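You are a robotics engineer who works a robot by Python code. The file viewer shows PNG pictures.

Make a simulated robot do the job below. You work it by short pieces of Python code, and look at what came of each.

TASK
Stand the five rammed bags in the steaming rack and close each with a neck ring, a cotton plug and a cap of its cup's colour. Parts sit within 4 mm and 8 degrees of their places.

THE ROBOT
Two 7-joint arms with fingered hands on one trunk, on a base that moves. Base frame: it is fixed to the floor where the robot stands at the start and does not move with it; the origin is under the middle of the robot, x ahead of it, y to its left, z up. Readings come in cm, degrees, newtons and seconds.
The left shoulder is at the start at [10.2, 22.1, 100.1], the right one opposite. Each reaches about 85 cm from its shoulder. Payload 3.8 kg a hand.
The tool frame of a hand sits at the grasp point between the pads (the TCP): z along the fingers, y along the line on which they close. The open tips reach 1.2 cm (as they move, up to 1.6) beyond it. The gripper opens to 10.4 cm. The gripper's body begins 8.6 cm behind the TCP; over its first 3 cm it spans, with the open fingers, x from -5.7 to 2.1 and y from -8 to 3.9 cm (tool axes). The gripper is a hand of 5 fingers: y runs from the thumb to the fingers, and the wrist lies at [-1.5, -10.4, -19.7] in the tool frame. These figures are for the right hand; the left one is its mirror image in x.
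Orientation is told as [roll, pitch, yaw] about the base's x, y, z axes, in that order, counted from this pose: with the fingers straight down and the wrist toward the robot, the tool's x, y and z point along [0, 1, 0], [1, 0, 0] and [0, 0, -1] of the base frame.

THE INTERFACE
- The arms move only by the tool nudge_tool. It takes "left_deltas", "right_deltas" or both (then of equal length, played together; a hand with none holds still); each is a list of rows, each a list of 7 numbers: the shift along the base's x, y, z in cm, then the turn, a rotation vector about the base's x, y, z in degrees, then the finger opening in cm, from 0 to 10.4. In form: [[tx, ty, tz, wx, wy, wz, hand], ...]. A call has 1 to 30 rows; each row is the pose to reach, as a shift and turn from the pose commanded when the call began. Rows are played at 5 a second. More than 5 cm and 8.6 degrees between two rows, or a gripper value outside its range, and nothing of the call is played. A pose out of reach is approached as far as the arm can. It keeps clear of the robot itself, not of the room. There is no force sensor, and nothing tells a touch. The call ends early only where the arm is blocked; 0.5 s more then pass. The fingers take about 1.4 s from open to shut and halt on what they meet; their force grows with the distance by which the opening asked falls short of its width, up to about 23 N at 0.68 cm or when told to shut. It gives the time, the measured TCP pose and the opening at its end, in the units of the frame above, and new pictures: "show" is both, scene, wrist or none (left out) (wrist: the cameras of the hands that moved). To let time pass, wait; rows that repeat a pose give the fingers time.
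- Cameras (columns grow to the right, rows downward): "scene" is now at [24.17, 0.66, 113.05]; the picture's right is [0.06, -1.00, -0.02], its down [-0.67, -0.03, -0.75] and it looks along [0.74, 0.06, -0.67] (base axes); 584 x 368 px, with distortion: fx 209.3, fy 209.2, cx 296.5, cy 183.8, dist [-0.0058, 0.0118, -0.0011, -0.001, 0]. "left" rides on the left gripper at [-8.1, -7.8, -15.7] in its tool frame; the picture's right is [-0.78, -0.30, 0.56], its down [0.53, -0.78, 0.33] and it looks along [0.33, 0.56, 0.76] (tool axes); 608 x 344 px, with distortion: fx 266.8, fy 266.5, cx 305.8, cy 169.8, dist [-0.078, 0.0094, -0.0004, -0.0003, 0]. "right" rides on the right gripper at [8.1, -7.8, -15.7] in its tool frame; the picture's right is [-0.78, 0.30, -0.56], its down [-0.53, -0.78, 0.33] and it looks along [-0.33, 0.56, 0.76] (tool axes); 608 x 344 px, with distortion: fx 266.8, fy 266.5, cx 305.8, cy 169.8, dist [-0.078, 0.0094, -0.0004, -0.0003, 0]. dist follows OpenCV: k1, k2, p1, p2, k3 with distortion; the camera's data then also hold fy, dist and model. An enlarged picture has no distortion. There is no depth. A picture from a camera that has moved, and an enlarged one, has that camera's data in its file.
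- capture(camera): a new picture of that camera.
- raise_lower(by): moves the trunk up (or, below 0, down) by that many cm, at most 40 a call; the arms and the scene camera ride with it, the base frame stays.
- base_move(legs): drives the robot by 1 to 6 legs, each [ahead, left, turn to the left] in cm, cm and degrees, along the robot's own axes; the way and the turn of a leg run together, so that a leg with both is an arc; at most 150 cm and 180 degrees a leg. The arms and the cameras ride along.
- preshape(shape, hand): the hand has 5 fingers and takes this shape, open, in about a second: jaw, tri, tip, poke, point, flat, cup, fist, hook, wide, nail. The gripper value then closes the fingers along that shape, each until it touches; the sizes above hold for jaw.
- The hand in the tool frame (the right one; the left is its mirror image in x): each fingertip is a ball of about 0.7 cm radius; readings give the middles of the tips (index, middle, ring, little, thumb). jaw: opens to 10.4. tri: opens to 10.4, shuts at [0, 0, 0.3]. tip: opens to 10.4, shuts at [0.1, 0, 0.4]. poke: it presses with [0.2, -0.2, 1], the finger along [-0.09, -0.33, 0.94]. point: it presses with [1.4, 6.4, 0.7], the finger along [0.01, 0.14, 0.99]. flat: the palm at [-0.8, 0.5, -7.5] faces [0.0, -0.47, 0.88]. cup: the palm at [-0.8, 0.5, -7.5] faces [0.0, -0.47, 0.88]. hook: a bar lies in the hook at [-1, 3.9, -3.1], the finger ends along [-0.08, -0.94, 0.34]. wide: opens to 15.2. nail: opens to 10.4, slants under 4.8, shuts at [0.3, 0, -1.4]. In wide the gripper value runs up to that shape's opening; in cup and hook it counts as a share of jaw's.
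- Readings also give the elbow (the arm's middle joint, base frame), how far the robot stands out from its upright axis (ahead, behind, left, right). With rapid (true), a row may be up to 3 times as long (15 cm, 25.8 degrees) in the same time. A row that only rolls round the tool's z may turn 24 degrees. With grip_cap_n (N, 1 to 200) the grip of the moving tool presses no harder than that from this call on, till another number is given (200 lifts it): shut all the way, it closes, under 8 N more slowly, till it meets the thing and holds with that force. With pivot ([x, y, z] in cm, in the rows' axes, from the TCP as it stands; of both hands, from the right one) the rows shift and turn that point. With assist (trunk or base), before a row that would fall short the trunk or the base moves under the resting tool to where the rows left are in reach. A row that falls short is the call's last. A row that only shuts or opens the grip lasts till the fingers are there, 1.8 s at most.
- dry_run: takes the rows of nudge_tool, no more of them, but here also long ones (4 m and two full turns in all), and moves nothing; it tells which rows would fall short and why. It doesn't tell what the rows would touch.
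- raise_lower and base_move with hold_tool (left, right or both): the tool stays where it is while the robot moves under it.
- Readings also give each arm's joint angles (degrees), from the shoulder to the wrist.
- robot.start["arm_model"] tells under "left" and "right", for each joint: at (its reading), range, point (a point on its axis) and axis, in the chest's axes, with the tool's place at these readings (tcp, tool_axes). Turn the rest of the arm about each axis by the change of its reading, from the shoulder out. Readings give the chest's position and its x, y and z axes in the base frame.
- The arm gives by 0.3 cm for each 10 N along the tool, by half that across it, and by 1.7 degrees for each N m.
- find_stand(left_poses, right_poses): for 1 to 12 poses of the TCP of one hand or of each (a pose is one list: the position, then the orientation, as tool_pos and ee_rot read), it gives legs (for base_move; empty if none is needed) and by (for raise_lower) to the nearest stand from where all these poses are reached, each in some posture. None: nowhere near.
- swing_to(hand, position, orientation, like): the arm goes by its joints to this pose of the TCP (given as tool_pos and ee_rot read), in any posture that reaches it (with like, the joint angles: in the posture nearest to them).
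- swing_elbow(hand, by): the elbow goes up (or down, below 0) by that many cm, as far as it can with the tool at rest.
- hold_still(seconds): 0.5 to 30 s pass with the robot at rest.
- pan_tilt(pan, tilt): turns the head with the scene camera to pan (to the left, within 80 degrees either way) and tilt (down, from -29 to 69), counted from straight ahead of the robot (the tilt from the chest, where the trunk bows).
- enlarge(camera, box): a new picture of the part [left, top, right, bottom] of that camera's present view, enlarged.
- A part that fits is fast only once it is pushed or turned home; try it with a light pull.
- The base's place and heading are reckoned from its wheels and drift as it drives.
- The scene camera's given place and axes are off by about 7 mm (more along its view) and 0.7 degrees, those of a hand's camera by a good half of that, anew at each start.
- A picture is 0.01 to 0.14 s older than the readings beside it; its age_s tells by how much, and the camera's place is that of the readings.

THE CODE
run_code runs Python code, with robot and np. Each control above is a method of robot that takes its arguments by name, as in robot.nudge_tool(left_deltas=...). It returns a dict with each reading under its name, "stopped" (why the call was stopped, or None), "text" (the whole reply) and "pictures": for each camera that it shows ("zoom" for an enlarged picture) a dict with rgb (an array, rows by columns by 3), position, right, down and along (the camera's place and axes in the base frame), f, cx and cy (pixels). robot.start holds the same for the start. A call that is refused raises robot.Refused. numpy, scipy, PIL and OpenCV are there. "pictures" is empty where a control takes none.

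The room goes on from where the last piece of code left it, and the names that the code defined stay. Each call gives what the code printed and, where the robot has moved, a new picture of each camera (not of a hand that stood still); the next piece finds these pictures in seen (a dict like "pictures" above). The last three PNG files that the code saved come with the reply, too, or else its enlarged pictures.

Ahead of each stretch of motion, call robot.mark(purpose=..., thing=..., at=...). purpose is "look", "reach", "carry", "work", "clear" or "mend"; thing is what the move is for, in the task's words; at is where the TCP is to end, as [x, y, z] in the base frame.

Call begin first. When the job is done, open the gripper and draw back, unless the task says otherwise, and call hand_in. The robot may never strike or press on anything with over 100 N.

Request:
begin()

```text
The code runs in /workdir/runs/start0.
time: 0.0
left_tool_pos: [52.64, 4.72, 102.92]
left_ee_rot: [0.0, 0.1, 0.0]
left_finger_gap: 10.36
left_shape: jaw
left_fingertips: [[-0.64, 5.81, 0.32], [1.08, 5.95, 0.42], [2.84, 6.04, -0.03], [4.23, 5.74, -1.9], [0.01, -5.95, 0.26]]
left_joint angles: [111.7, 25.3, -53.7, 106.0, 63.2, -115.2, 64.6]
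left_elbow: [37.53, 32.47, 103.04]
right_tool_pos: [39.32, -36.96, 103.54]
right_ee_rot: [0.1, 0.0, 0.1]
right_finger_gap: 10.36
right_shape: jaw
right_fingertips: [[0.58, 5.72, 0.23], [-1.09, 5.93, 0.38], [-2.84, 5.96, -0.09], [-4.28, 5.68, -1.89], [0.03, -5.9, 0.21]]
right_joint angles: [72.3, 124.9, -19.1, 125.1, 118.5, -72.1, 19.6]
right_elbow: [-0.94, -46.49, 111.95]
trunk travel left (down, up): [-10.0, 35.6]
robot x, y, heading: [0.08, -0.2, 0.0]
stands out: [60.2, 31.6, 39.7, 54.2]
chest position: [6.38, 0.01, 101.46]
chest axes: [[0.9459, 0.0, -0.3245], [0.0, 1.0, 0.0001], [0.3245, -0.0001, 0.9459]]
head pan, tilt: [3.8, 22.8]
at 0 s; pictures: scene, right, left
```

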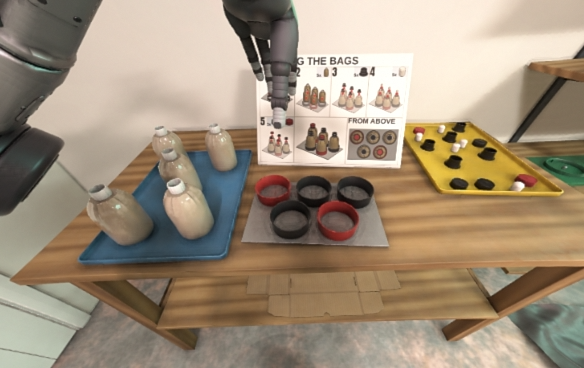

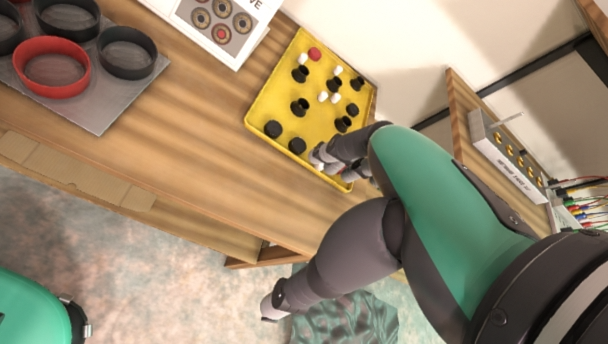

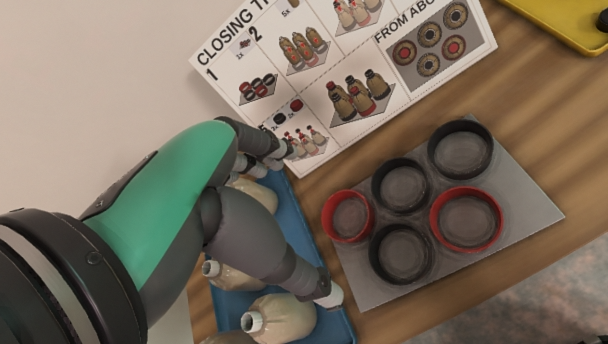

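```python
print(robot.start.keys())
print(robot.start['arm_model'])
for k,v in robot.start['pictures'].items():
    print(k,{a:b for a,b in v.items() if a!='rgb'})
a=robot.enlarge(camera='scene',box=[250,45,420,175])
b=robot.enlarge(camera='left',box=[180,0,510,190])
c=robot.enlarge(camera='scene',box=[395,105,575,215])
print(a['text'])
```

```text
dict_keys(['stopped', 'text', 'time', 'left_tool_pos', 'left_ee_rot', 'left_finger_gap', 'left_shape', 'left_fingertips', 'left_joint angles', 'left_elbow', 'right_tool_pos', 'right_ee_rot', 'right_finger_gap', 'right_shape', 'right_fingertips', 'right_joint angles', 'right_elbow', 'trunk travel left (down, up)', 'robot x, y, heading', 'stands out', 'chest position', 'chest axes', 'head pan, tilt', 'pictures', 'arm_model'])
{'left': {'at': [111.67, 25.31, -53.65, 105.97, 63.22, -115.17, 64.58], 'range': [[-66.0, 170.0], [-23.0, 147.0], [-147.0, 147.0], [2.0, 144.0], [-164.0, 164.0], [-115.0, 115.0], [-172.0, 172.0]], 'point': [[3.96, 15.22, 0.02], [3.96, 22.12, 0.02], [11.32, 25.86, 2.94], [28.79, 32.45, 11.78], [29.86, 24.49, 19.16], [26.86, 6.26, 31.64], [31.42, 6.26, 28.56]], 'axis': [[0.0, -1.0, 0.0001], [-0.3696, 0.0001, 0.9292], [-0.84, -0.4275, -0.3341], [0.5331, -0.5359, -0.6547], [0.1342, 0.8176, -0.5599], [-0.5056, -0.4295, -0.7483], [-0.8285, -0.0006, 0.5601]], 'slides': [False, False, False, False, False, False, False], 'tcp': [43.15, 4.77, 16.38], 'tool_axes': [[-0.0006, 1.0, 0.0001], [0.9459, 0.0006, 0.3246], [0.3246, 0.0003, -0.9459]]}, 'right': {'at': [72.32, 124.85, -19.13, 125.09, 118.48, -72.06, 19.58], 'range': [[-66.0, 170.0], [-23.0, 147.0], [-147.0, 147.0], [2.0, 144.0], [-164.0, 164.0], [-115.0, 115.0], [-172.0, 172.0]], 'point': [[3.96, -15.2, 0.02], [3.96, -22.1, 0.02], [-0.81, -29.29, 1.54], [-10.33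, -46.62, 7.51], [-2.78, -45.58, 15.3], [14.11, -38.48, 28.02], [18.67, -38.48, 24.94]], 'axis': [[0.0, -1.0, 0.0001], [-0.3035, -0.0001, -0.9528], [-0.5446, -0.8206, 0.1735], [-0.6393, 0.54, 0.5475], [0.7573, 0.3185, 0.5702], [0.1874, -0.9423, 0.2774], [0.8284, -0.0001, -0.5601]], 'slides': [False, False, False, False, False, False, False], 'tcp': [30.39, -36.98, 12.75], 'tool_axes': [[0.0003, 1.0, 0.0003], [0.9459, -0.0004, 0.3245], [0.3245, 0.0002, -0.9459]]}}
scene {'position': array([ 24.17,   0.66, 113.05]), 'right': array([ 0.0627, -0.9978, -0.0216]), 'down': array([-0.6651, -0.0256, -0.7463]), 'along': array([ 0.7441,  0.0611, -0.6652]), 'f': 209.3, 'cx': 296.5, 'cy': 183.8, 'fy': 209.2, 'dist': array([-0.0058,  0.0118, -0.0011, -0.001 ,  0.    ]), 'model': 'radial', 'age_s': 0.103}
right {'position': array([ 31.59, -28.85, 119.21]), 'right': array([ 0.2954, -0.7769,  0.556 ]), 'down': array([-0.7763, -0.5344, -0.3342]), 'along': array([ 0.5568, -0.3329, -0.761 ]), 'f': 266.8, 'cx': 305.8, 'cy': 169.8, 'fy': 266.5, 'dist': array([-0.078 ,  0.0094, -0.0004, -0.0003,  0.    ]), 'model': 'radial', 'age_s': 0.103}
left {'position': array([ 44.95,  -3.45, 118.37]), 'right': array([-0.2955, -0.776 , -0.5572]), 'down': array([-0.7769,  0.5346, -0.3325]), 'along': array([ 0.5559,  0.3346, -0.7609]), 'f': 266.8, 'cx': 305.8, 'cy': 169.8, 'fy': 266.5, 'dist': array([-0.078 ,  0.0094, -0.0004, -0.0003,  0.    ]), 'model': 'radial', 'age_s': 0.094}
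2.87 times; it has an f, cx and cy of its own
at 0 s; pictures: 002_zoom.png, 003_zoom.png, 004_zoom.png
```

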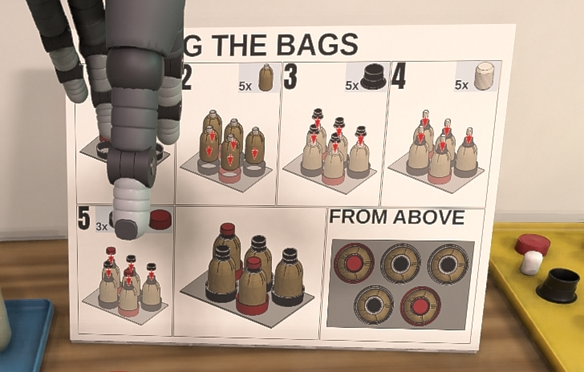

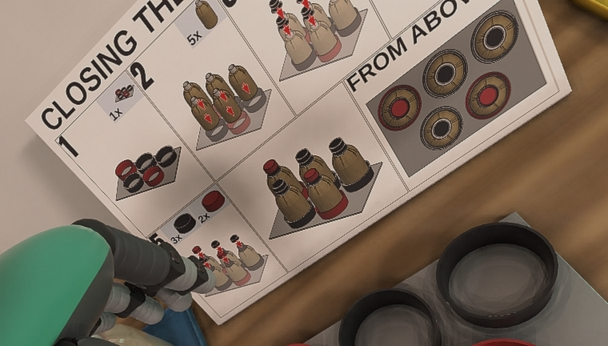

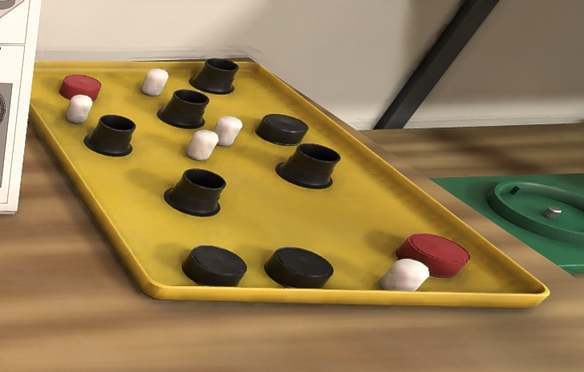

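```python
a=robot.enlarge(camera='scene',box=[295,60,415,120])
b=robot.enlarge(camera='scene',box=[70,115,260,270])
c=robot.enlarge(camera='right',box=[235,20,385,200])
```

```text
at 0 s; pictures: 005_zoom.png, 006_zoom.png, 007_zoom.png
```

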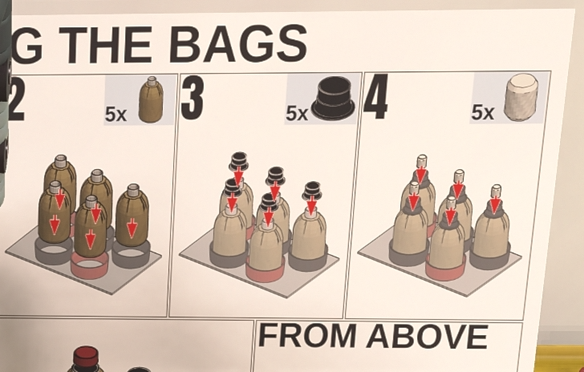

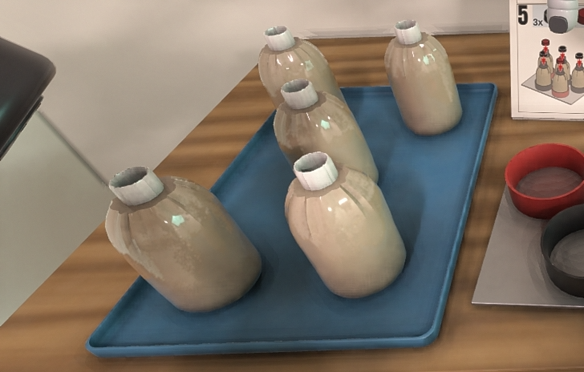

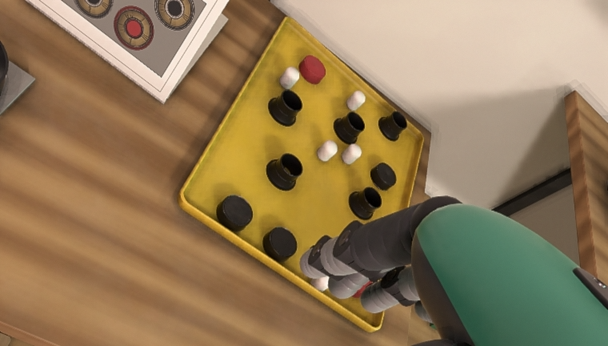

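```python
a=robot.enlarge(camera='scene',box=[235,160,395,255])
b=robot.enlarge(camera='left',box=[190,240,340,343])
c=robot.enlarge(camera='scene',box=[140,165,225,245])
```

```text
at 0 s; pictures: 008_zoom.png, 009_zoom.png, 010_zoom.png
```

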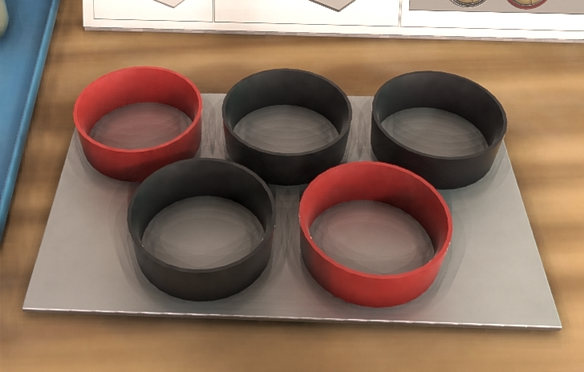

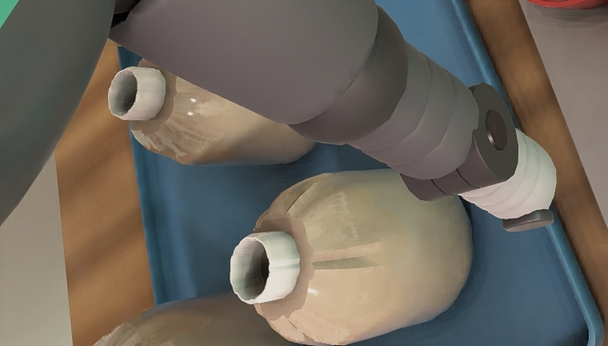

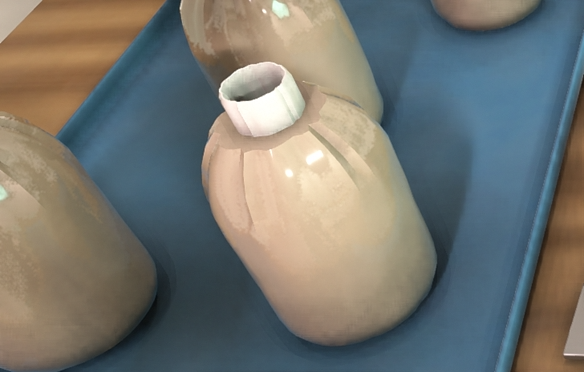

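```python
import cv2
from PIL import Image, ImageDraw
from scipy.spatial.transform import Rotation as Rot
from scipy.optimize import least_squares
np.set_printoptions(precision=2,suppress=True,linewidth=160)
def Kof(p): return np.array([[p['f'],0,p['cx']],[0,p.get('fy',p['f']),p['cy']],[0,0,1.]])
def Dof(p): return np.array(p['dist'],float) if p.get('dist') is not None else np.zeros(5)
def Rof(p): return np.array([p['right'],p['down'],p['along']])
def ray(p,u,v):
    x=cv2.undistortPoints(np.array([[[u,v]]],float),Kof(p),Dof(p))[0,0]
    d=Rof(p).T@np.array([x[0],x[1],1.]); return np.array(p['position'],float),d/np.linalg.norm(d)
def proj(p,P):
    P=np.atleast_2d(np.array(P,float)); Q=(P-p['position'])@Rof(p).T
    uv,_=cv2.projectPoints(Q,np.zeros(3),np.zeros(3),Kof(p),Dof(p)); return uv[:,0,:]
def onz(p,u,v,z):
    o,d=ray(p,u,v); return o+d*(z-o[2])/d[2]
def tri(*obs):
    A=np.zeros((3,3));b=np.zeros(3);rs=[]
    for p,u,v in obs:
        o,d=ray(p,u,v);M=np.eye(3)-np.outer(d,d);A+=M;b+=M@o;rs.append((o,M))
    X=np.linalg.solve(A,b); return X,[round(float(np.linalg.norm(M@(X-o))),2) for o,M in rs]
def zoom(cam,box): return robot.enlarge(camera=cam,box=box)['pictures']['zoom']
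def save(p,name,scale=1):
    im=Image.fromarray(p['rgb'] if isinstance(p,dict) else p)
    if scale!=1: im=im.resize((int(im.width*scale),int(im.height*scale)),Image.LANCZOS)
    im.save(name)
S0=robot.start['pictures']
Zs_rack=b0=zoom('scene',[235,160,395,255]); print({k:v for k,v in Zs_rack.items() if k!='rgb'})
Zl_rack=zoom('left',[310,105,580,320])
Zr_rack=zoom('right',[0,0,180,145])
```

```text
{'position': array([ 24.17,   0.66, 113.05]), 'right': array([ 0.06, -1.  , -0.02]), 'down': array([-0.67, -0.03, -0.75]), 'along': array([ 0.74,  0.06, -0.67]), 'f': 762.2, 'cx': 224.0, 'cy': 99.1, 'age_s': 0.103}
at 0 s; pictures: 011_zoom.png, 012_zoom.png, 013_zoom.png
```

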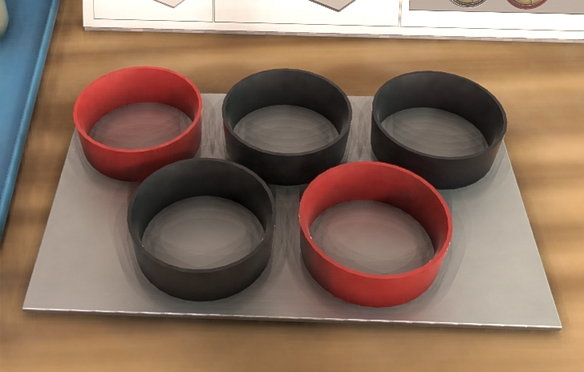

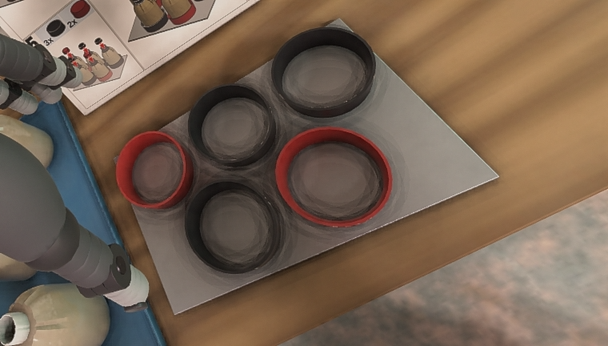

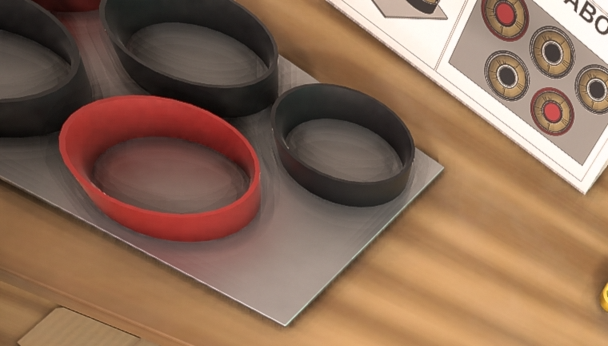

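```python
print(tri((Zs_rack,561,327),(Zl_rack,499,177),(Zr_rack,284,325)))
print(tri((Zs_rack,561,327),(Zl_rack,499,177)))
print(tri((Zs_rack,561,327),(Zr_rack,284,325)))
print(tri((Zl_rack,499,177),(Zr_rack,284,325)))
print(tri((Zs_rack,23,309),(Zl_rack,175,314)))
print(tri((Zl_rack,339,18),(Zr_rack,444,167)))
Zs_bag=zoom('scene',[70,115,260,270]); Zl_bag=zoom('left',[190,240,340,343])
print('neck A',tri((Zs_bag,312,161),(Zl_bag,249,266)))
print('neck B',tri((Zs_bag,295,88),(Zl_bag,123,92)))
Zs_tray=zoom('scene',[395,105,575,215]); Zr_tray=zoom('right',[235,20,385,200])
print('cap', tri((Zs_tray,214,259),(Zr_tray,235,211)))
print('cap', tri((Zs_tray,299,261),(Zr_tray,281,243)))
print('redcap', tri((Zs_tray,81,81),(Zr_tray,314,66)))
print('ring', tri((Zs_tray,204,178),(Zr_tray,292,165)))
print('ring', tri((Zs_tray,116,122),(Zr_tray,293,100)))
print('ring', tri((Zs_tray,318,152),(Zr_tray,373,197)))
print('ring', tri((Zs_tray,222,63),(Zr_tray,400,120)))
```

```text
(array([ 47.49, -15.05,  76.03]), [0.33, 0.32, 0.45])
(array([ 47.66, -14.99,  76.27]), [0.22, 0.22])
(array([ 47.13, -15.14,  76.55]), [0.3, 0.3])
(array([ 47.56, -14.94,  75.17]), [0.26, 0.26])
(array([47.48, 14.57, 76.23]), [0.38, 0.38])
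(array([ 66.58, -14.65,  75.87]), [0.23, 0.23])
neck A (array([50.76, 24.92, 89.24]), [0.45, 0.45])
neck B (array([61.23, 32.19, 88.78]), [0.53, 0.53])
cap (array([ 66.45, -37.21,  77.19]), [0.12, 0.12])
cap (array([ 66.76, -43.62,  76.95]), [0.11, 0.11])
redcap (array([ 95.  , -37.49,  77.79]), [0.4, 0.4])
ring (array([ 76.14, -40.54,  78.31]), [0.19, 0.19])
ring (array([ 85.4 , -36.98,  78.42]), [0.35, 0.35])
ring (array([ 81.05, -52.64,  78.13]), [0.33, 0.33])
ring (array([ 98.14, -52.86,  78.55]), [0.51, 0.51])
at 0 s; pictures: 015_zoom.png, 016_zoom.png, 017_zoom.png
```

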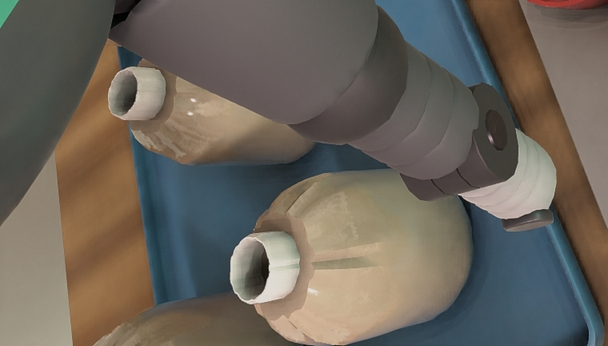

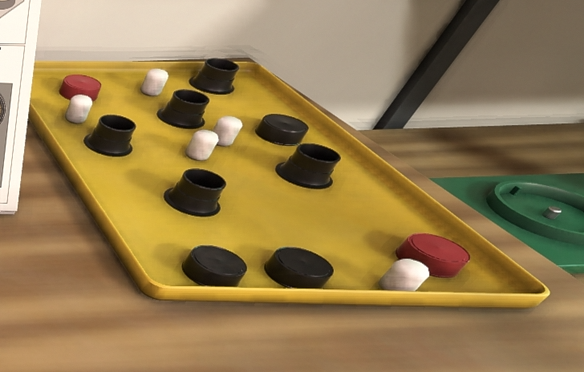

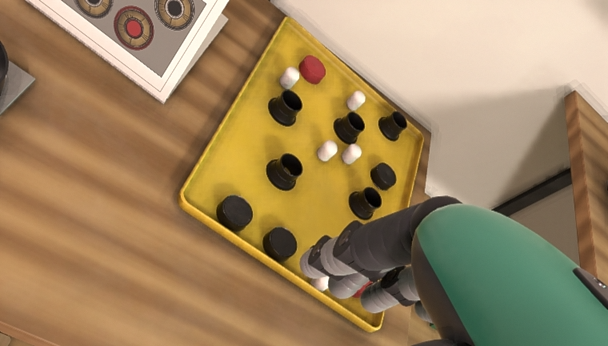

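```python
import time, pickle
SZ={'scene':(584,368),'left':(608,344),'right':(608,344)}
def mosaic(cam,n=3,box=None):
    """stitch enlarged tiles to one undistorted picture"""
    W,H=SZ[cam]
    if box is None: box=[0,0,W,H]
    tw,th=W/n,H/n
    nx=max(1,int(np.ceil((box[2]-box[0]-tw)/(tw*0.88)-1e-6))+1); ny=max(1,int(np.ceil((box[3]-box[1]-th)/(th*0.88)-1e-6))+1)
    xs=np.linspace(box[0],max(box[0],box[2]-tw),nx); ys=np.linspace(box[1],max(box[1],box[3]-th),ny)
    tiles=[]
    for y in ys:
        for x in xs:
            x=min(x,W-tw); y=min(y,H-th)
            tiles.append(zoom(cam,[int(x),int(y),int(min(W,x+tw)),int(min(H,y+th))]))
    f=float(np.median([t['f'] for t in tiles]))
    lo=np.min([[-t['cx']/t['f'],-t['cy']/t['f']] for t in tiles],0)*f
    hi=np.max([[(t['rgb'].shape[1]-t['cx'])/t['f'],(t['rgb'].shape[0]-t['cy'])/t['f']] for t in tiles],0)*f
    w,h=(hi-lo).astype(int); cx,cy=-lo
    acc=np.zeros((h,w,3),np.float32); wt=np.zeros((h,w),np.float32)
    for t in tiles:
        s=f/t['f']; M=np.array([[s,0,cx-s*t['cx']],[0,s,cy-s*t['cy']]])
        hh,ww=t['rgb'].shape[:2]
        m=np.minimum.outer(np.minimum(np.arange(hh),np.arange(hh)[::-1]),np.minimum(np.arange(ww),np.arange(ww)[::-1])).astype(np.float32)
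        m=np.clip(m-1,0,20)
        mw=cv2.warpAffine(m,M,(int(w),int(h)))
        acc+=cv2.warpAffine(t['rgb'].astype(np.float32),M,(int(w),int(h)),flags=cv2.INTER_CUBIC)*mw[...,None]; wt+=mw
    out=dict(tiles[0]); out.update(rgb=np.clip(acc/np.maximum(wt,1e-6)[...,None],0,255).astype(np.uint8),f=f,cx=float(cx),cy=float(cy),cam=cam)
    out['ntiles']=len(tiles)
    return out
t0=time.time()
V={}
V['s0']=mosaic('scene',4,[60,40,584,290]); print(time.time()-t0,V['s0']['ntiles'],V['s0']['rgb'].shape)
V['l0']=mosaic('left',3); V['r0']=mosaic('right',3,[0,0,420,230])
print(time.time()-t0)
save(V['s0'],'a.png',0.8);save(V['l0'],'b.png',0.8);save(V['r0'],'c.png',0.8)
print(repr(Zs_rack['right'].tolist()),Zs_rack['position'].tolist())
```

```text
12.204111337661743 12 (1005, 2073, 3)
38.08957004547119
[0.0627, -0.9978, -0.0216] [24.17, 0.66, 113.05]
at 0 s; pictures: a.png, b.png, c.png
```

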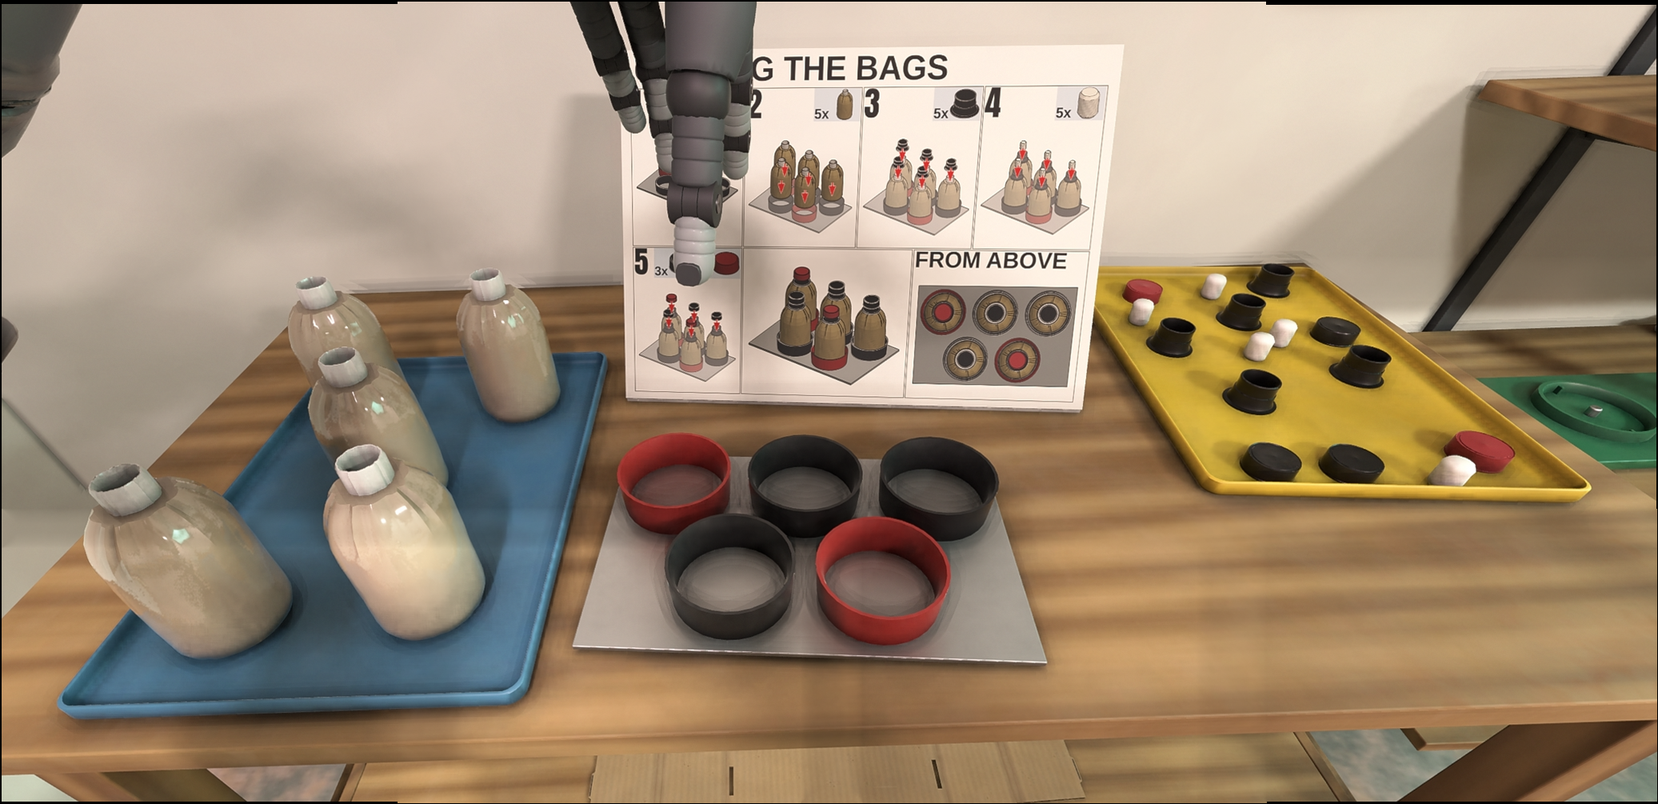

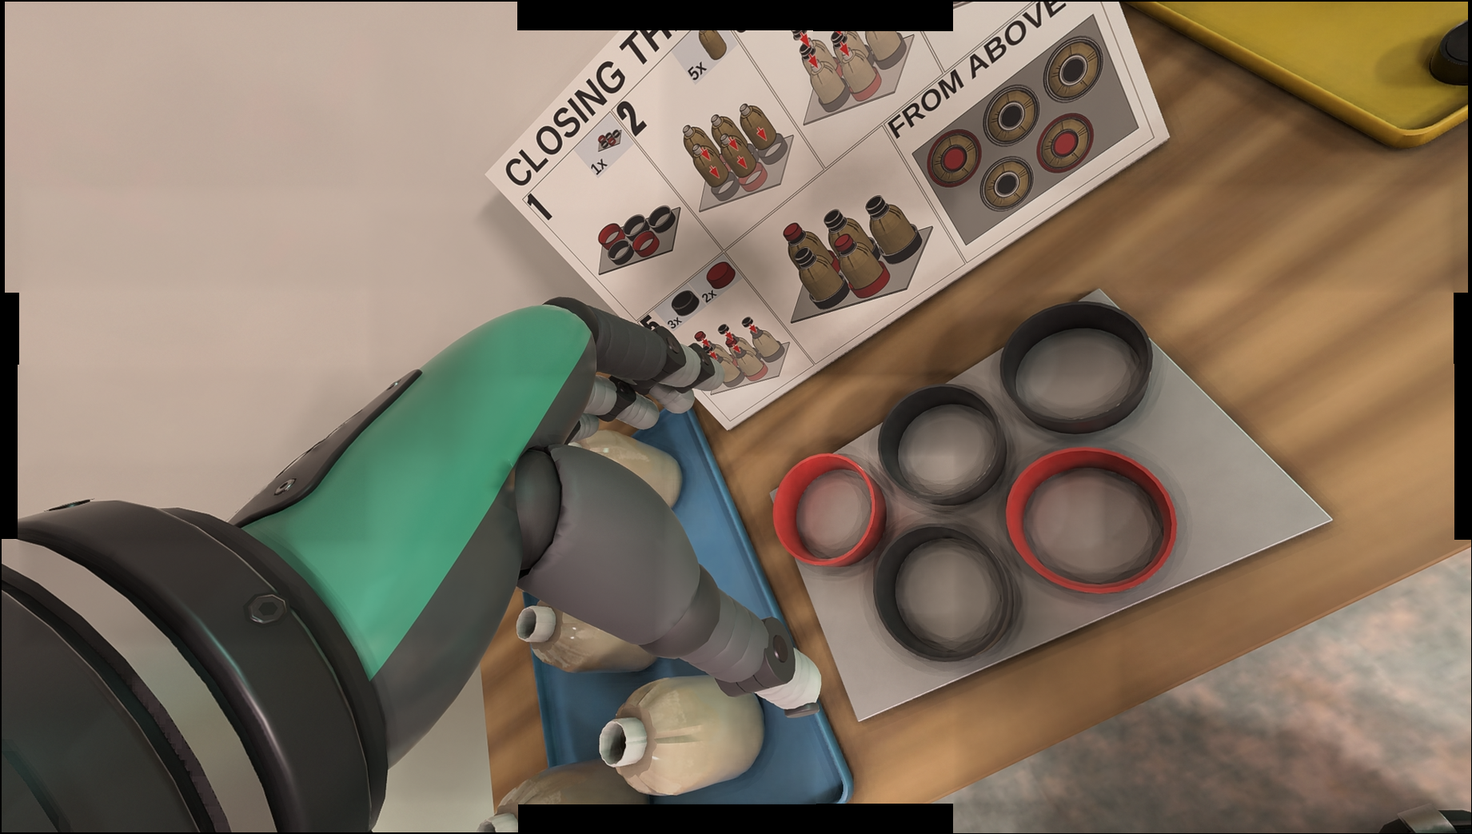

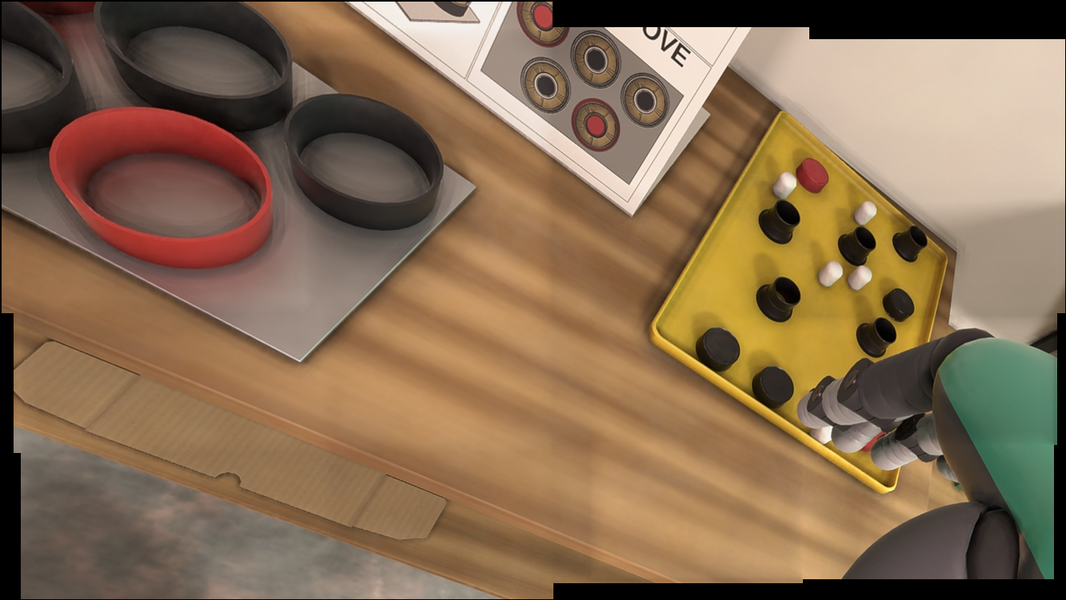

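```python
V['s0']['name']='s0'
CAL={c:np.zeros(6) for c in SZ}
def cor(p,cal=None,cam=None):
    c=(cal or CAL)[cam or p['cam']]; R=Rof(p)
    U,_,Vt=np.linalg.svd(R); R=U@Vt
    R2=Rot.from_rotvec(np.radians(c[3:])).as_matrix()@R
    q=dict(p); q.update(position=np.array(p['position'])+R.T@c[:3],right=R2[0],down=R2[1],along=R2[2]); return q
def pj(p,P):
    Q=(np.atleast_2d(P)-p['position'])@Rof(p).T
    return Q[:,:2]/Q[:,2:]*p['f']+[p['cx'],p['cy']]
k=1/0.8
BL=tri((V['s0'],627*k,399*k),(V['l0'],728*k,428*k));BR=tri((V['s0'],1081*k,409*k),(V['l0'],1168*k,137*k),(V['r0'],631*k,214*k))
MID=tri((V['s0'],744*k,248*k),(V['l0'],726*k,248*k))
print(BL,BR,MID)
ex=BR[0]-BL[0];Lx=np.linalg.norm(ex);ex/=Lx
ey=MID[0]-BL[0];ey-=ex*(ey@ex);ey/=np.linalg.norm(ey)
SH=dict(o=BL[0],ex=ex,ey=ey); print(Lx,ex,ey)
def rectify(p,pl,w=40,h=30,s=30):
    U,W=np.meshgrid(np.arange(int(w*s))/s-1,h-1-np.arange(int(h*s))/s)
    P=pl['o']+U[...,None]*pl['ex']+W[...,None]*pl['ey']
    uv=pj(p,P.reshape(-1,3)).reshape(U.shape+(2,)).astype(np.float32)
    return cv2.remap(p['rgb'],uv[...,0],uv[...,1],cv2.INTER_CUBIC),uv,P
ims=[rectify(V[n],SH)[0] for n in ['s0','l0','r0']]
save(np.hstack(ims),'a.png',0.5)
print('table edge',onz(V['s0'],400*k,756*k,75.3),onz(V['s0'],1500*k,709*k,75.3))
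print('back edge',onz(V['s0'],500*k,288*k,75.3),onz(V['s0'],1300*k,256*k,75.3))
print('base',onz(S0['right'],88,320,10),onz(S0['right'],60,296,25),onz(S0['right'],5,270,25))
for poses in ([[98,-53,78.5,0,0,0],[53,4.6,92,0,0,0],[61,9.2,92,0,0,0],[66,-37,77,0,0,0],[95,-37,77,0,0,0]],
              [[98,-53,78.5,0,0,0]],[[98,-53,78.5,0,0,-20]],[[85,-37,78.5,0,0,0]]):
    print(robot.find_stand(right_poses=poses)['text'])
print(robot.find_stand(left_poses=[[50.8,25,88,0,0,0],[49,39,88,0,0,0],[72,41,88,0,0,0],[74,26,88,0,0,0],[61,-9,88,0,0,0],[53,-4.6,88,0,0,0]])['text'])
```

```text
(array([75.53, 17.  , 75.11]), [0.49, 0.49]) (array([ 73.99, -24.83,  76.14]), [0.34, 0.28, 0.16]) (array([82.87,  5.8 , 86.99]), [0.37, 0.37])
41.87166137778011 [-0.04 -1.    0.02] [ 0.56 -0.    0.83]
table edge [40.31 22.61 75.3 ] [ 46.44 -41.    75.3 ]
back edge [96.87 36.45 75.3 ] [107.31 -61.67  75.3 ]
base [ 18.16 -26.78  10.  ] [ 22.62 -18.02  25.  ] [23.1 -4.  25. ]
legs: [[22.5, -15.0, 0.0], [0.0, 0.0, 15.0]]
by: 10.0
legs: [[30.0, -30.0, 0.0]]
by: 0.0
legs: [[30.0, -30.0, 0.0]]
by: 0.0
legs: [[15.0, 0.0, 0.0]]
by: -10.0
legs: [[0.0, 7.5, 0.0], [0.0, 0.0, -15.0]]
by: 0.0
at 0 s; pictures: scene, a.png
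```

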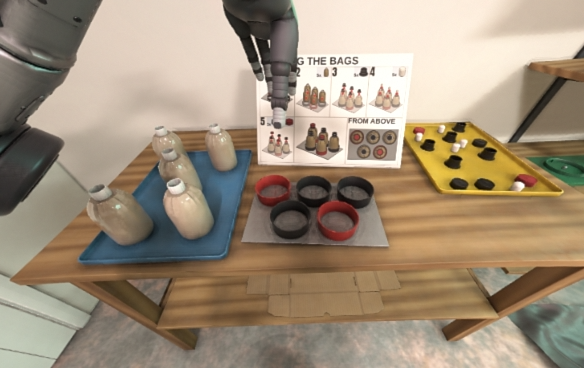

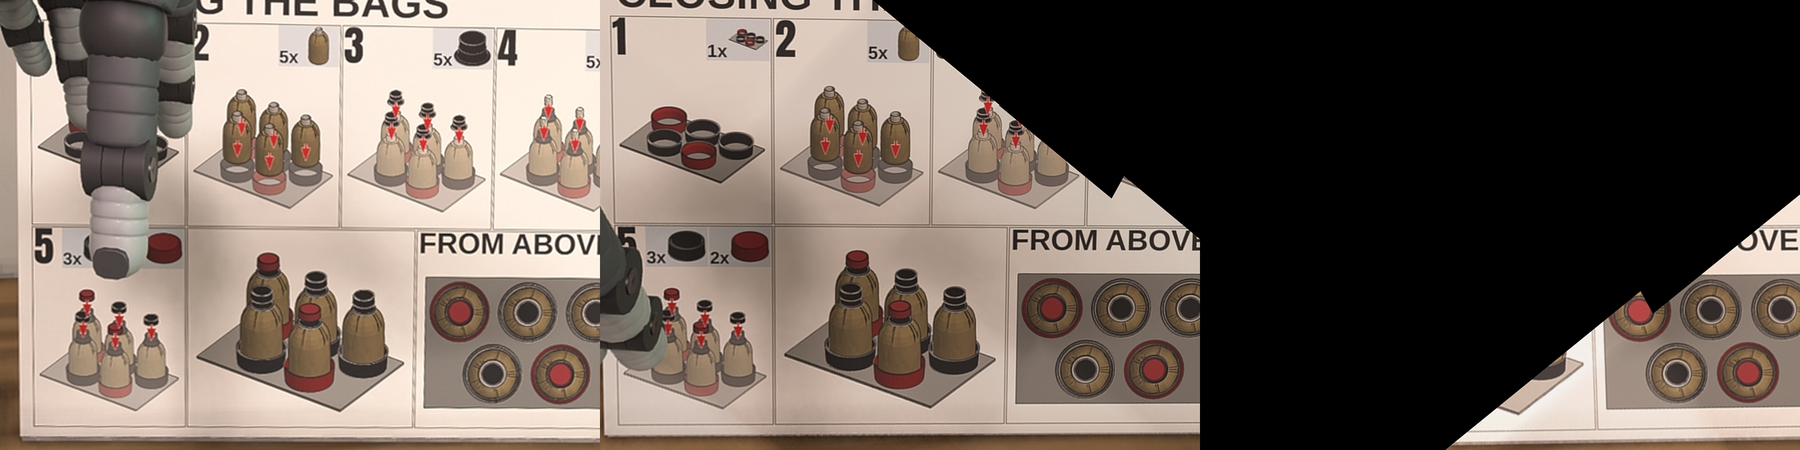

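```python
V['r0b']=mosaic('right',2,[0,100,420,344]); save(V['r0b'],'a.png')
V['s0b']=mosaic('scene',2,[0,200,584,368]); save(V['s0b'],'b.png')
AM=robot.start['arm_model']
def fk(side,q,full=False):
    m=AM[side]; R=np.eye(3); t=np.zeros(3); pts=[];axs=[]
    for i in range(7):
        a=np.array(m['axis'][i]);a=a/np.linalg.norm(a);p=np.array(m['point'][i])
        pts.append(R@p+t);axs.append(R@a)
        Ri=Rot.from_rotvec(a*np.radians(q[i]-m['at'][i])).as_matrix()
        t=t+R@(p-Ri@p);R=R@Ri
    P=R@np.array(m['tcp'])+t; T=R@np.array(m['tool_axes']).T
    return (P,T,np.array(pts),np.array(axs)) if full else (P,T)
T0=np.array([[0,1,0],[1,0,0],[0,0,-1.]]).T
def Rtool(rpy): return Rot.from_euler('xyz',rpy,degrees=True).as_matrix()@T0
def ik(side,P,T,chest,q0,it=80):
    cp,C=chest; Pc=C.T@(np.array(P)-cp);Tc=C.T@T
    lo,hi=np.array(AM[side]['range']).T; q=np.array(q0,float); mid=(lo+hi)/2
    for k in range(it):
        p,t,pts,axs=fk(side,q,True)
        e=np.r_[Pc-p,20*Rot.from_matrix(Tc@t.T).as_rotvec()]
        J=np.vstack([np.cross(axs,p-pts).T,20*axs.T])
        Ji=J.T@np.linalg.inv(J@J.T+1.0*np.eye(6))
        u=(q-mid)/((hi-lo)/2)
        dq=np.degrees(Ji@e)+(np.eye(7)-np.linalg.pinv(J)@J)@(-8*u**5)*(k<it-15)
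        dq*=min(1,15/np.abs(dq).max()) if np.abs(dq).max()>0 else 1
        q=np.clip(q+dq,lo,hi)
    p,t,pts,axs=fk(side,q,True)
    err=np.linalg.norm(np.r_[Pc-p,20*Rot.from_matrix(Tc@t.T).as_rotvec()])
    return q,err,np.min(np.minimum(q-lo,hi-q)),C@pts[3]+cp
CH=(np.array(robot.start['chest position']),np.array(robot.start['chest axes']).T)
for P in [[50.8,25,88],[49,39,88],[61,32,88],[72,41,88],[74,26,88],[61,-9,88],[61,-9,94],[53,-4.6,94],[61,9,94]]:
    for yaw in (0,-20,-40):
        q,e,m,el=ik('left',P,Rtool([0,0,yaw]),CH,AM['left']['at'])
        print(P,yaw,q.round(0),round(e,2),round(m),el.round(0))
```

```text
[50.8, 25, 88] 0 [ 90.  77. -55. 131.  68. -82.  51.] 0.0 13 [19. 50. 99.]
[50.8, 25, 88] -20 [ 80.  80. -45. 127.  80. -72.  26.] 0.0 17 [17. 51. 98.]
[50.8, 25, 88] -40 [ 75.  79. -40. 120.  93. -70.  -1.] 0.0 24 [18. 50. 98.]
[49, 39, 88] 0 [ 73. 103. -45. 124.  86. -61.  27.] 0.0 20 [  7.  51. 105.]
[49, 39, 88] -20 [ 75. 102. -48. 117. 102. -58.  -3.] 0.0 27 [  8.  51. 104.]
[49, 39, 88] -40 [ 75.  98. -46. 109. 115. -65. -30.] 0.0 35 [ 10.  51. 103.]
[61, 32, 88] 0 [ 92.  69. -57. 105.  68. -76.  33.] 0.0 39 [23. 48. 98.]
[61, 32, 88] -20 [ 87.  69. -51.  99.  80. -73.   7.] 0.0 42 [23. 48. 97.]
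[61, 32, 88] -40 [ 86.  65. -48.  91.  93. -76. -19.] 0.0 39 [24. 48. 97.]
[72, 41, 88] 0 [ 98.  52. -56.  64.  67. -72.   7.] 0.0 43 [30. 43. 98.]
[72, 41, 88] -20 [ 99.  48. -52.  53.  78. -75. -21.] 0.0 40 [31. 42. 98.]
[72, 41, 88] -40 [105.  38. -49.  30.  84. -83. -52.] 0.0 28 [ 35.  38. 101.]
[74, 26, 88] 0 [101.  40. -64.  70.  61. -74.  26.] 0.0 41 [34. 39. 98.]
[74, 26, 88] -20 [100.  39. -59.  64.  72. -72.  -1.] 0.0 43 [34. 39. 98.]
[74, 26, 88] -40 [101.  35. -55.  51.  82. -76. -29.] 0.0 39 [36. 37. 98.]
[61, -9, 88] 0 [117.   8. -87.  82.  61. -85.  75.] 0.0 30 [ 39.  23. 104.]
[61, -9, 88] -20 [110.  13. -80.  85.  61. -78.  53.] 0.0 36 [ 39.  26. 102.]
[61, -9, 88] -40 [105.  15. -73.  84.  68. -72.  28.] 0.0 38 [39. 27. 99.]
[61, -9, 94] 0 [124.   7. -86.  78.  68. -87.  71.] 0.0 28 [ 38.  23. 108.]
[61, -9, 94] -20 [118.  12. -79.  81.  68. -80.  50.] 0.0 35 [ 39.  25. 105.]
[61, -9, 94] -40 [113.  14. -72.  80.  74. -76.  26.] 0.0 37 [ 39.  26. 103.]
[53, -4.6, 94] 0 [130.  20. -88. 103.  74. -90.  83.] 0.0 25 [ 37.  29. 110.]
[53, -4.6, 94] -20 [122.  25. -81. 106.  73. -83.  62.] 0.0 32 [ 37.  32. 107.]
[53, -4.6, 94] -40 [114.  28. -73. 105.  77. -78.  38.] 0.0 37 [ 37.  33. 103.]
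[61, 9, 94] 0 [120.  38. -81. 101.  69. -87.  61.] 0.0 28 [ 34.  38. 105.]
[61, 9, 94] -20 [112.  41. -72. 100.  73. -81.  38.] 0.0 34 [ 34.  39. 102.]
[61, 9, 94] -40 [107.  41. -65.  95.  82. -78.  13.] 0.0 37 [ 34.  39. 101.]
at 0 s; pictures: a.png, b.png
```

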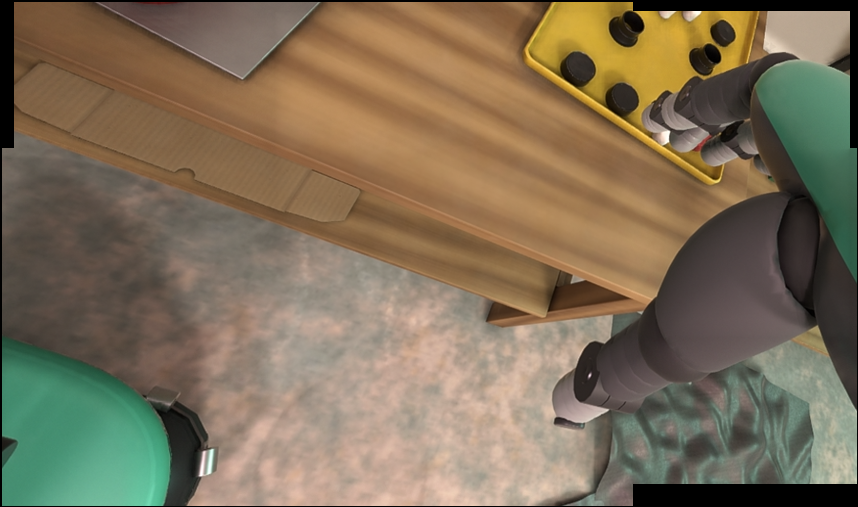

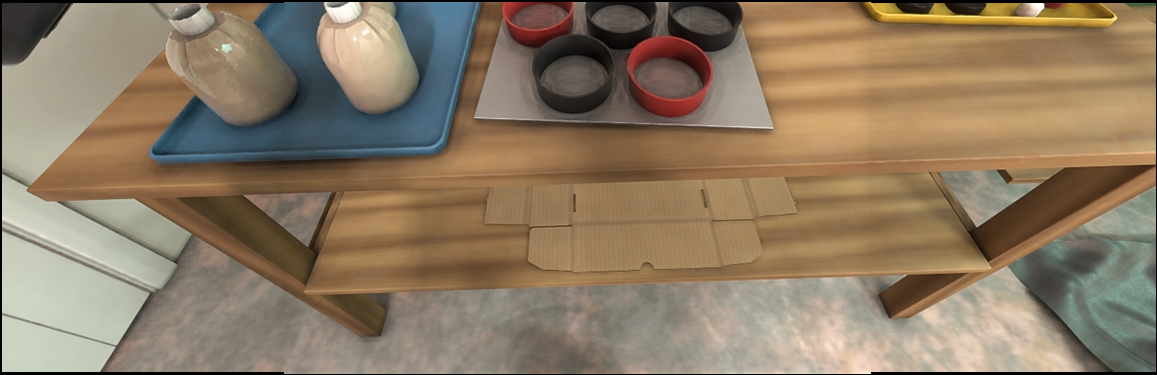

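```python
print('shelf R',tri((V['s0b'],990,268),(V['r0b'],546,316)))
print('shelf L',onz(V['s0b'],305,291,30))
print('foot',onz(V['s0b'],889,315,0),onz(V['r0b'],488,321,0),onz(V['s0b'],381,336,0))
for z in (5,12,20,28): print(z,onz(V['r0b'],3,339,z),onz(V['r0b'],100,365,z),onz(V['r0b'],160,388,z),onz(V['r0b'],216,460,z))
# sheet matching
def gray(im): return cv2.cvtColor(im,cv2.COLOR_RGB2GRAY).astype(np.float32)
def sheet_match(ref,p,pl,pts,half=22,search=45,thr=0.8):
    im,uv,_=rectify(p,pl,44,34); g=gray(im); out={}
    valid=cv2.erode((im.sum(2)>3).astype(np.uint8),np.ones((3,3)))
    for i,(x,y) in enumerate(pts):
        t=ref[y-half:y+half+1,x-half:x+half+1]
        x0,y0=max(0,x-half-search),max(0,y-half-search)
        w=g[y0:y+half+search+1,x0:x+half+search+1]
        if t.shape!=(2*half+1,)*2 or min(w.shape)<=2*half+3: continue
        r=cv2.matchTemplate(w,t,cv2.TM_CCOEFF_NORMED); _,m,_,(a,b)=cv2.minMaxLoc(r)
        if m<thr or a in(0,r.shape[1]-1) or b in(0,r.shape[0]-1): continue
        da=0.5*(r[b,a-1]-r[b,a+1])/(r[b,a-1]-2*m+r[b,a+1]); db=0.5*(r[b-1,a]-r[b+1,a])/(r[b-1,a]-2*m+r[b+1,a])
        X,Y=x0+a+da+half,y0+b+db+half
        if not valid[int(Y)-half:int(Y)+half,int(X)-half:int(X)+half].all(): continue
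        out[i]=cv2.getRectSubPix(uv[...,0].copy(),(1,1),(X,Y))[0,0],cv2.getRectSubPix(uv[...,1].copy(),(1,1),(X,Y))[0,0],X,Y
    if len(out)>=8:
        ids=list(out); A=np.float32([pts[i] for i in ids]);B=np.float32([out[i][2:] for i in ids])
        Hm,inl=cv2.findHomography(A,B,cv2.RANSAC,2.0)
        out={i:out[i] for i,n in zip(ids,inl.ravel()) if n}
    else: out={}
    return {i:np.array(v[:2],float) for i,v in out.items()}
refim,refuv,refP=rectify(V['s0'],SH,44,34); REF=gray(refim)
mask=np.zeros(REF.shape,np.uint8); mask[30:-50,60:-60]=255; mask[:700,:420]=0
PTS=[tuple(map(int,c[0])) for c in cv2.goodFeaturesToTrack(cv2.GaussianBlur(REF,(0,0),1.5),150,0.03,35,mask=mask,blockSize=15)]
SM={n:sheet_match(REF,V[n],SH,PTS) for n in ['s0','l0','r0']}
print({n:len(m) for n,m in SM.items()},len(PTS))
v=refim.copy()
for i,pt in enumerate(PTS): cv2.circle(v,pt,5,(0,255,0) if i in SM['l0'] else (255,0,0),2)
save(v,'a.png',0.7)
```

```text
shelf R (array([ 50.78, -61.64,  33.7 ]), [0.17, 0.17])
shelf L [41.86 51.14 30.  ]
foot [ 51.32 -60.98   0.  ] [ 51.89 -61.61   0.  ] [41.24 48.26  0.  ]
5 [21.41  4.03  5.  ] [22.09 -7.7   5.  ] [ 21.73 -16.34   5.  ] [ 15.3  -29.42   5.  ]
12 [22.03  2.02 12.  ] [22.68 -9.   12.  ] [ 22.34 -17.1   12.  ] [ 16.3  -29.38  12.  ]
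20 [22.75 -0.29 20.  ] [ 23.34 -10.48  20.  ] [ 23.03 -17.98  20.  ] [ 17.44 -29.34  20.  ]
28 [23.46 -2.59 28.  ] [ 24.01 -11.96  28.  ] [ 23.72 -18.86  28.  ] [ 18.58 -29.3   28.  ]
{'s0': 150, 'l0': 94, 'r0': 17} 150
at 0 s; pictures: a.png
```

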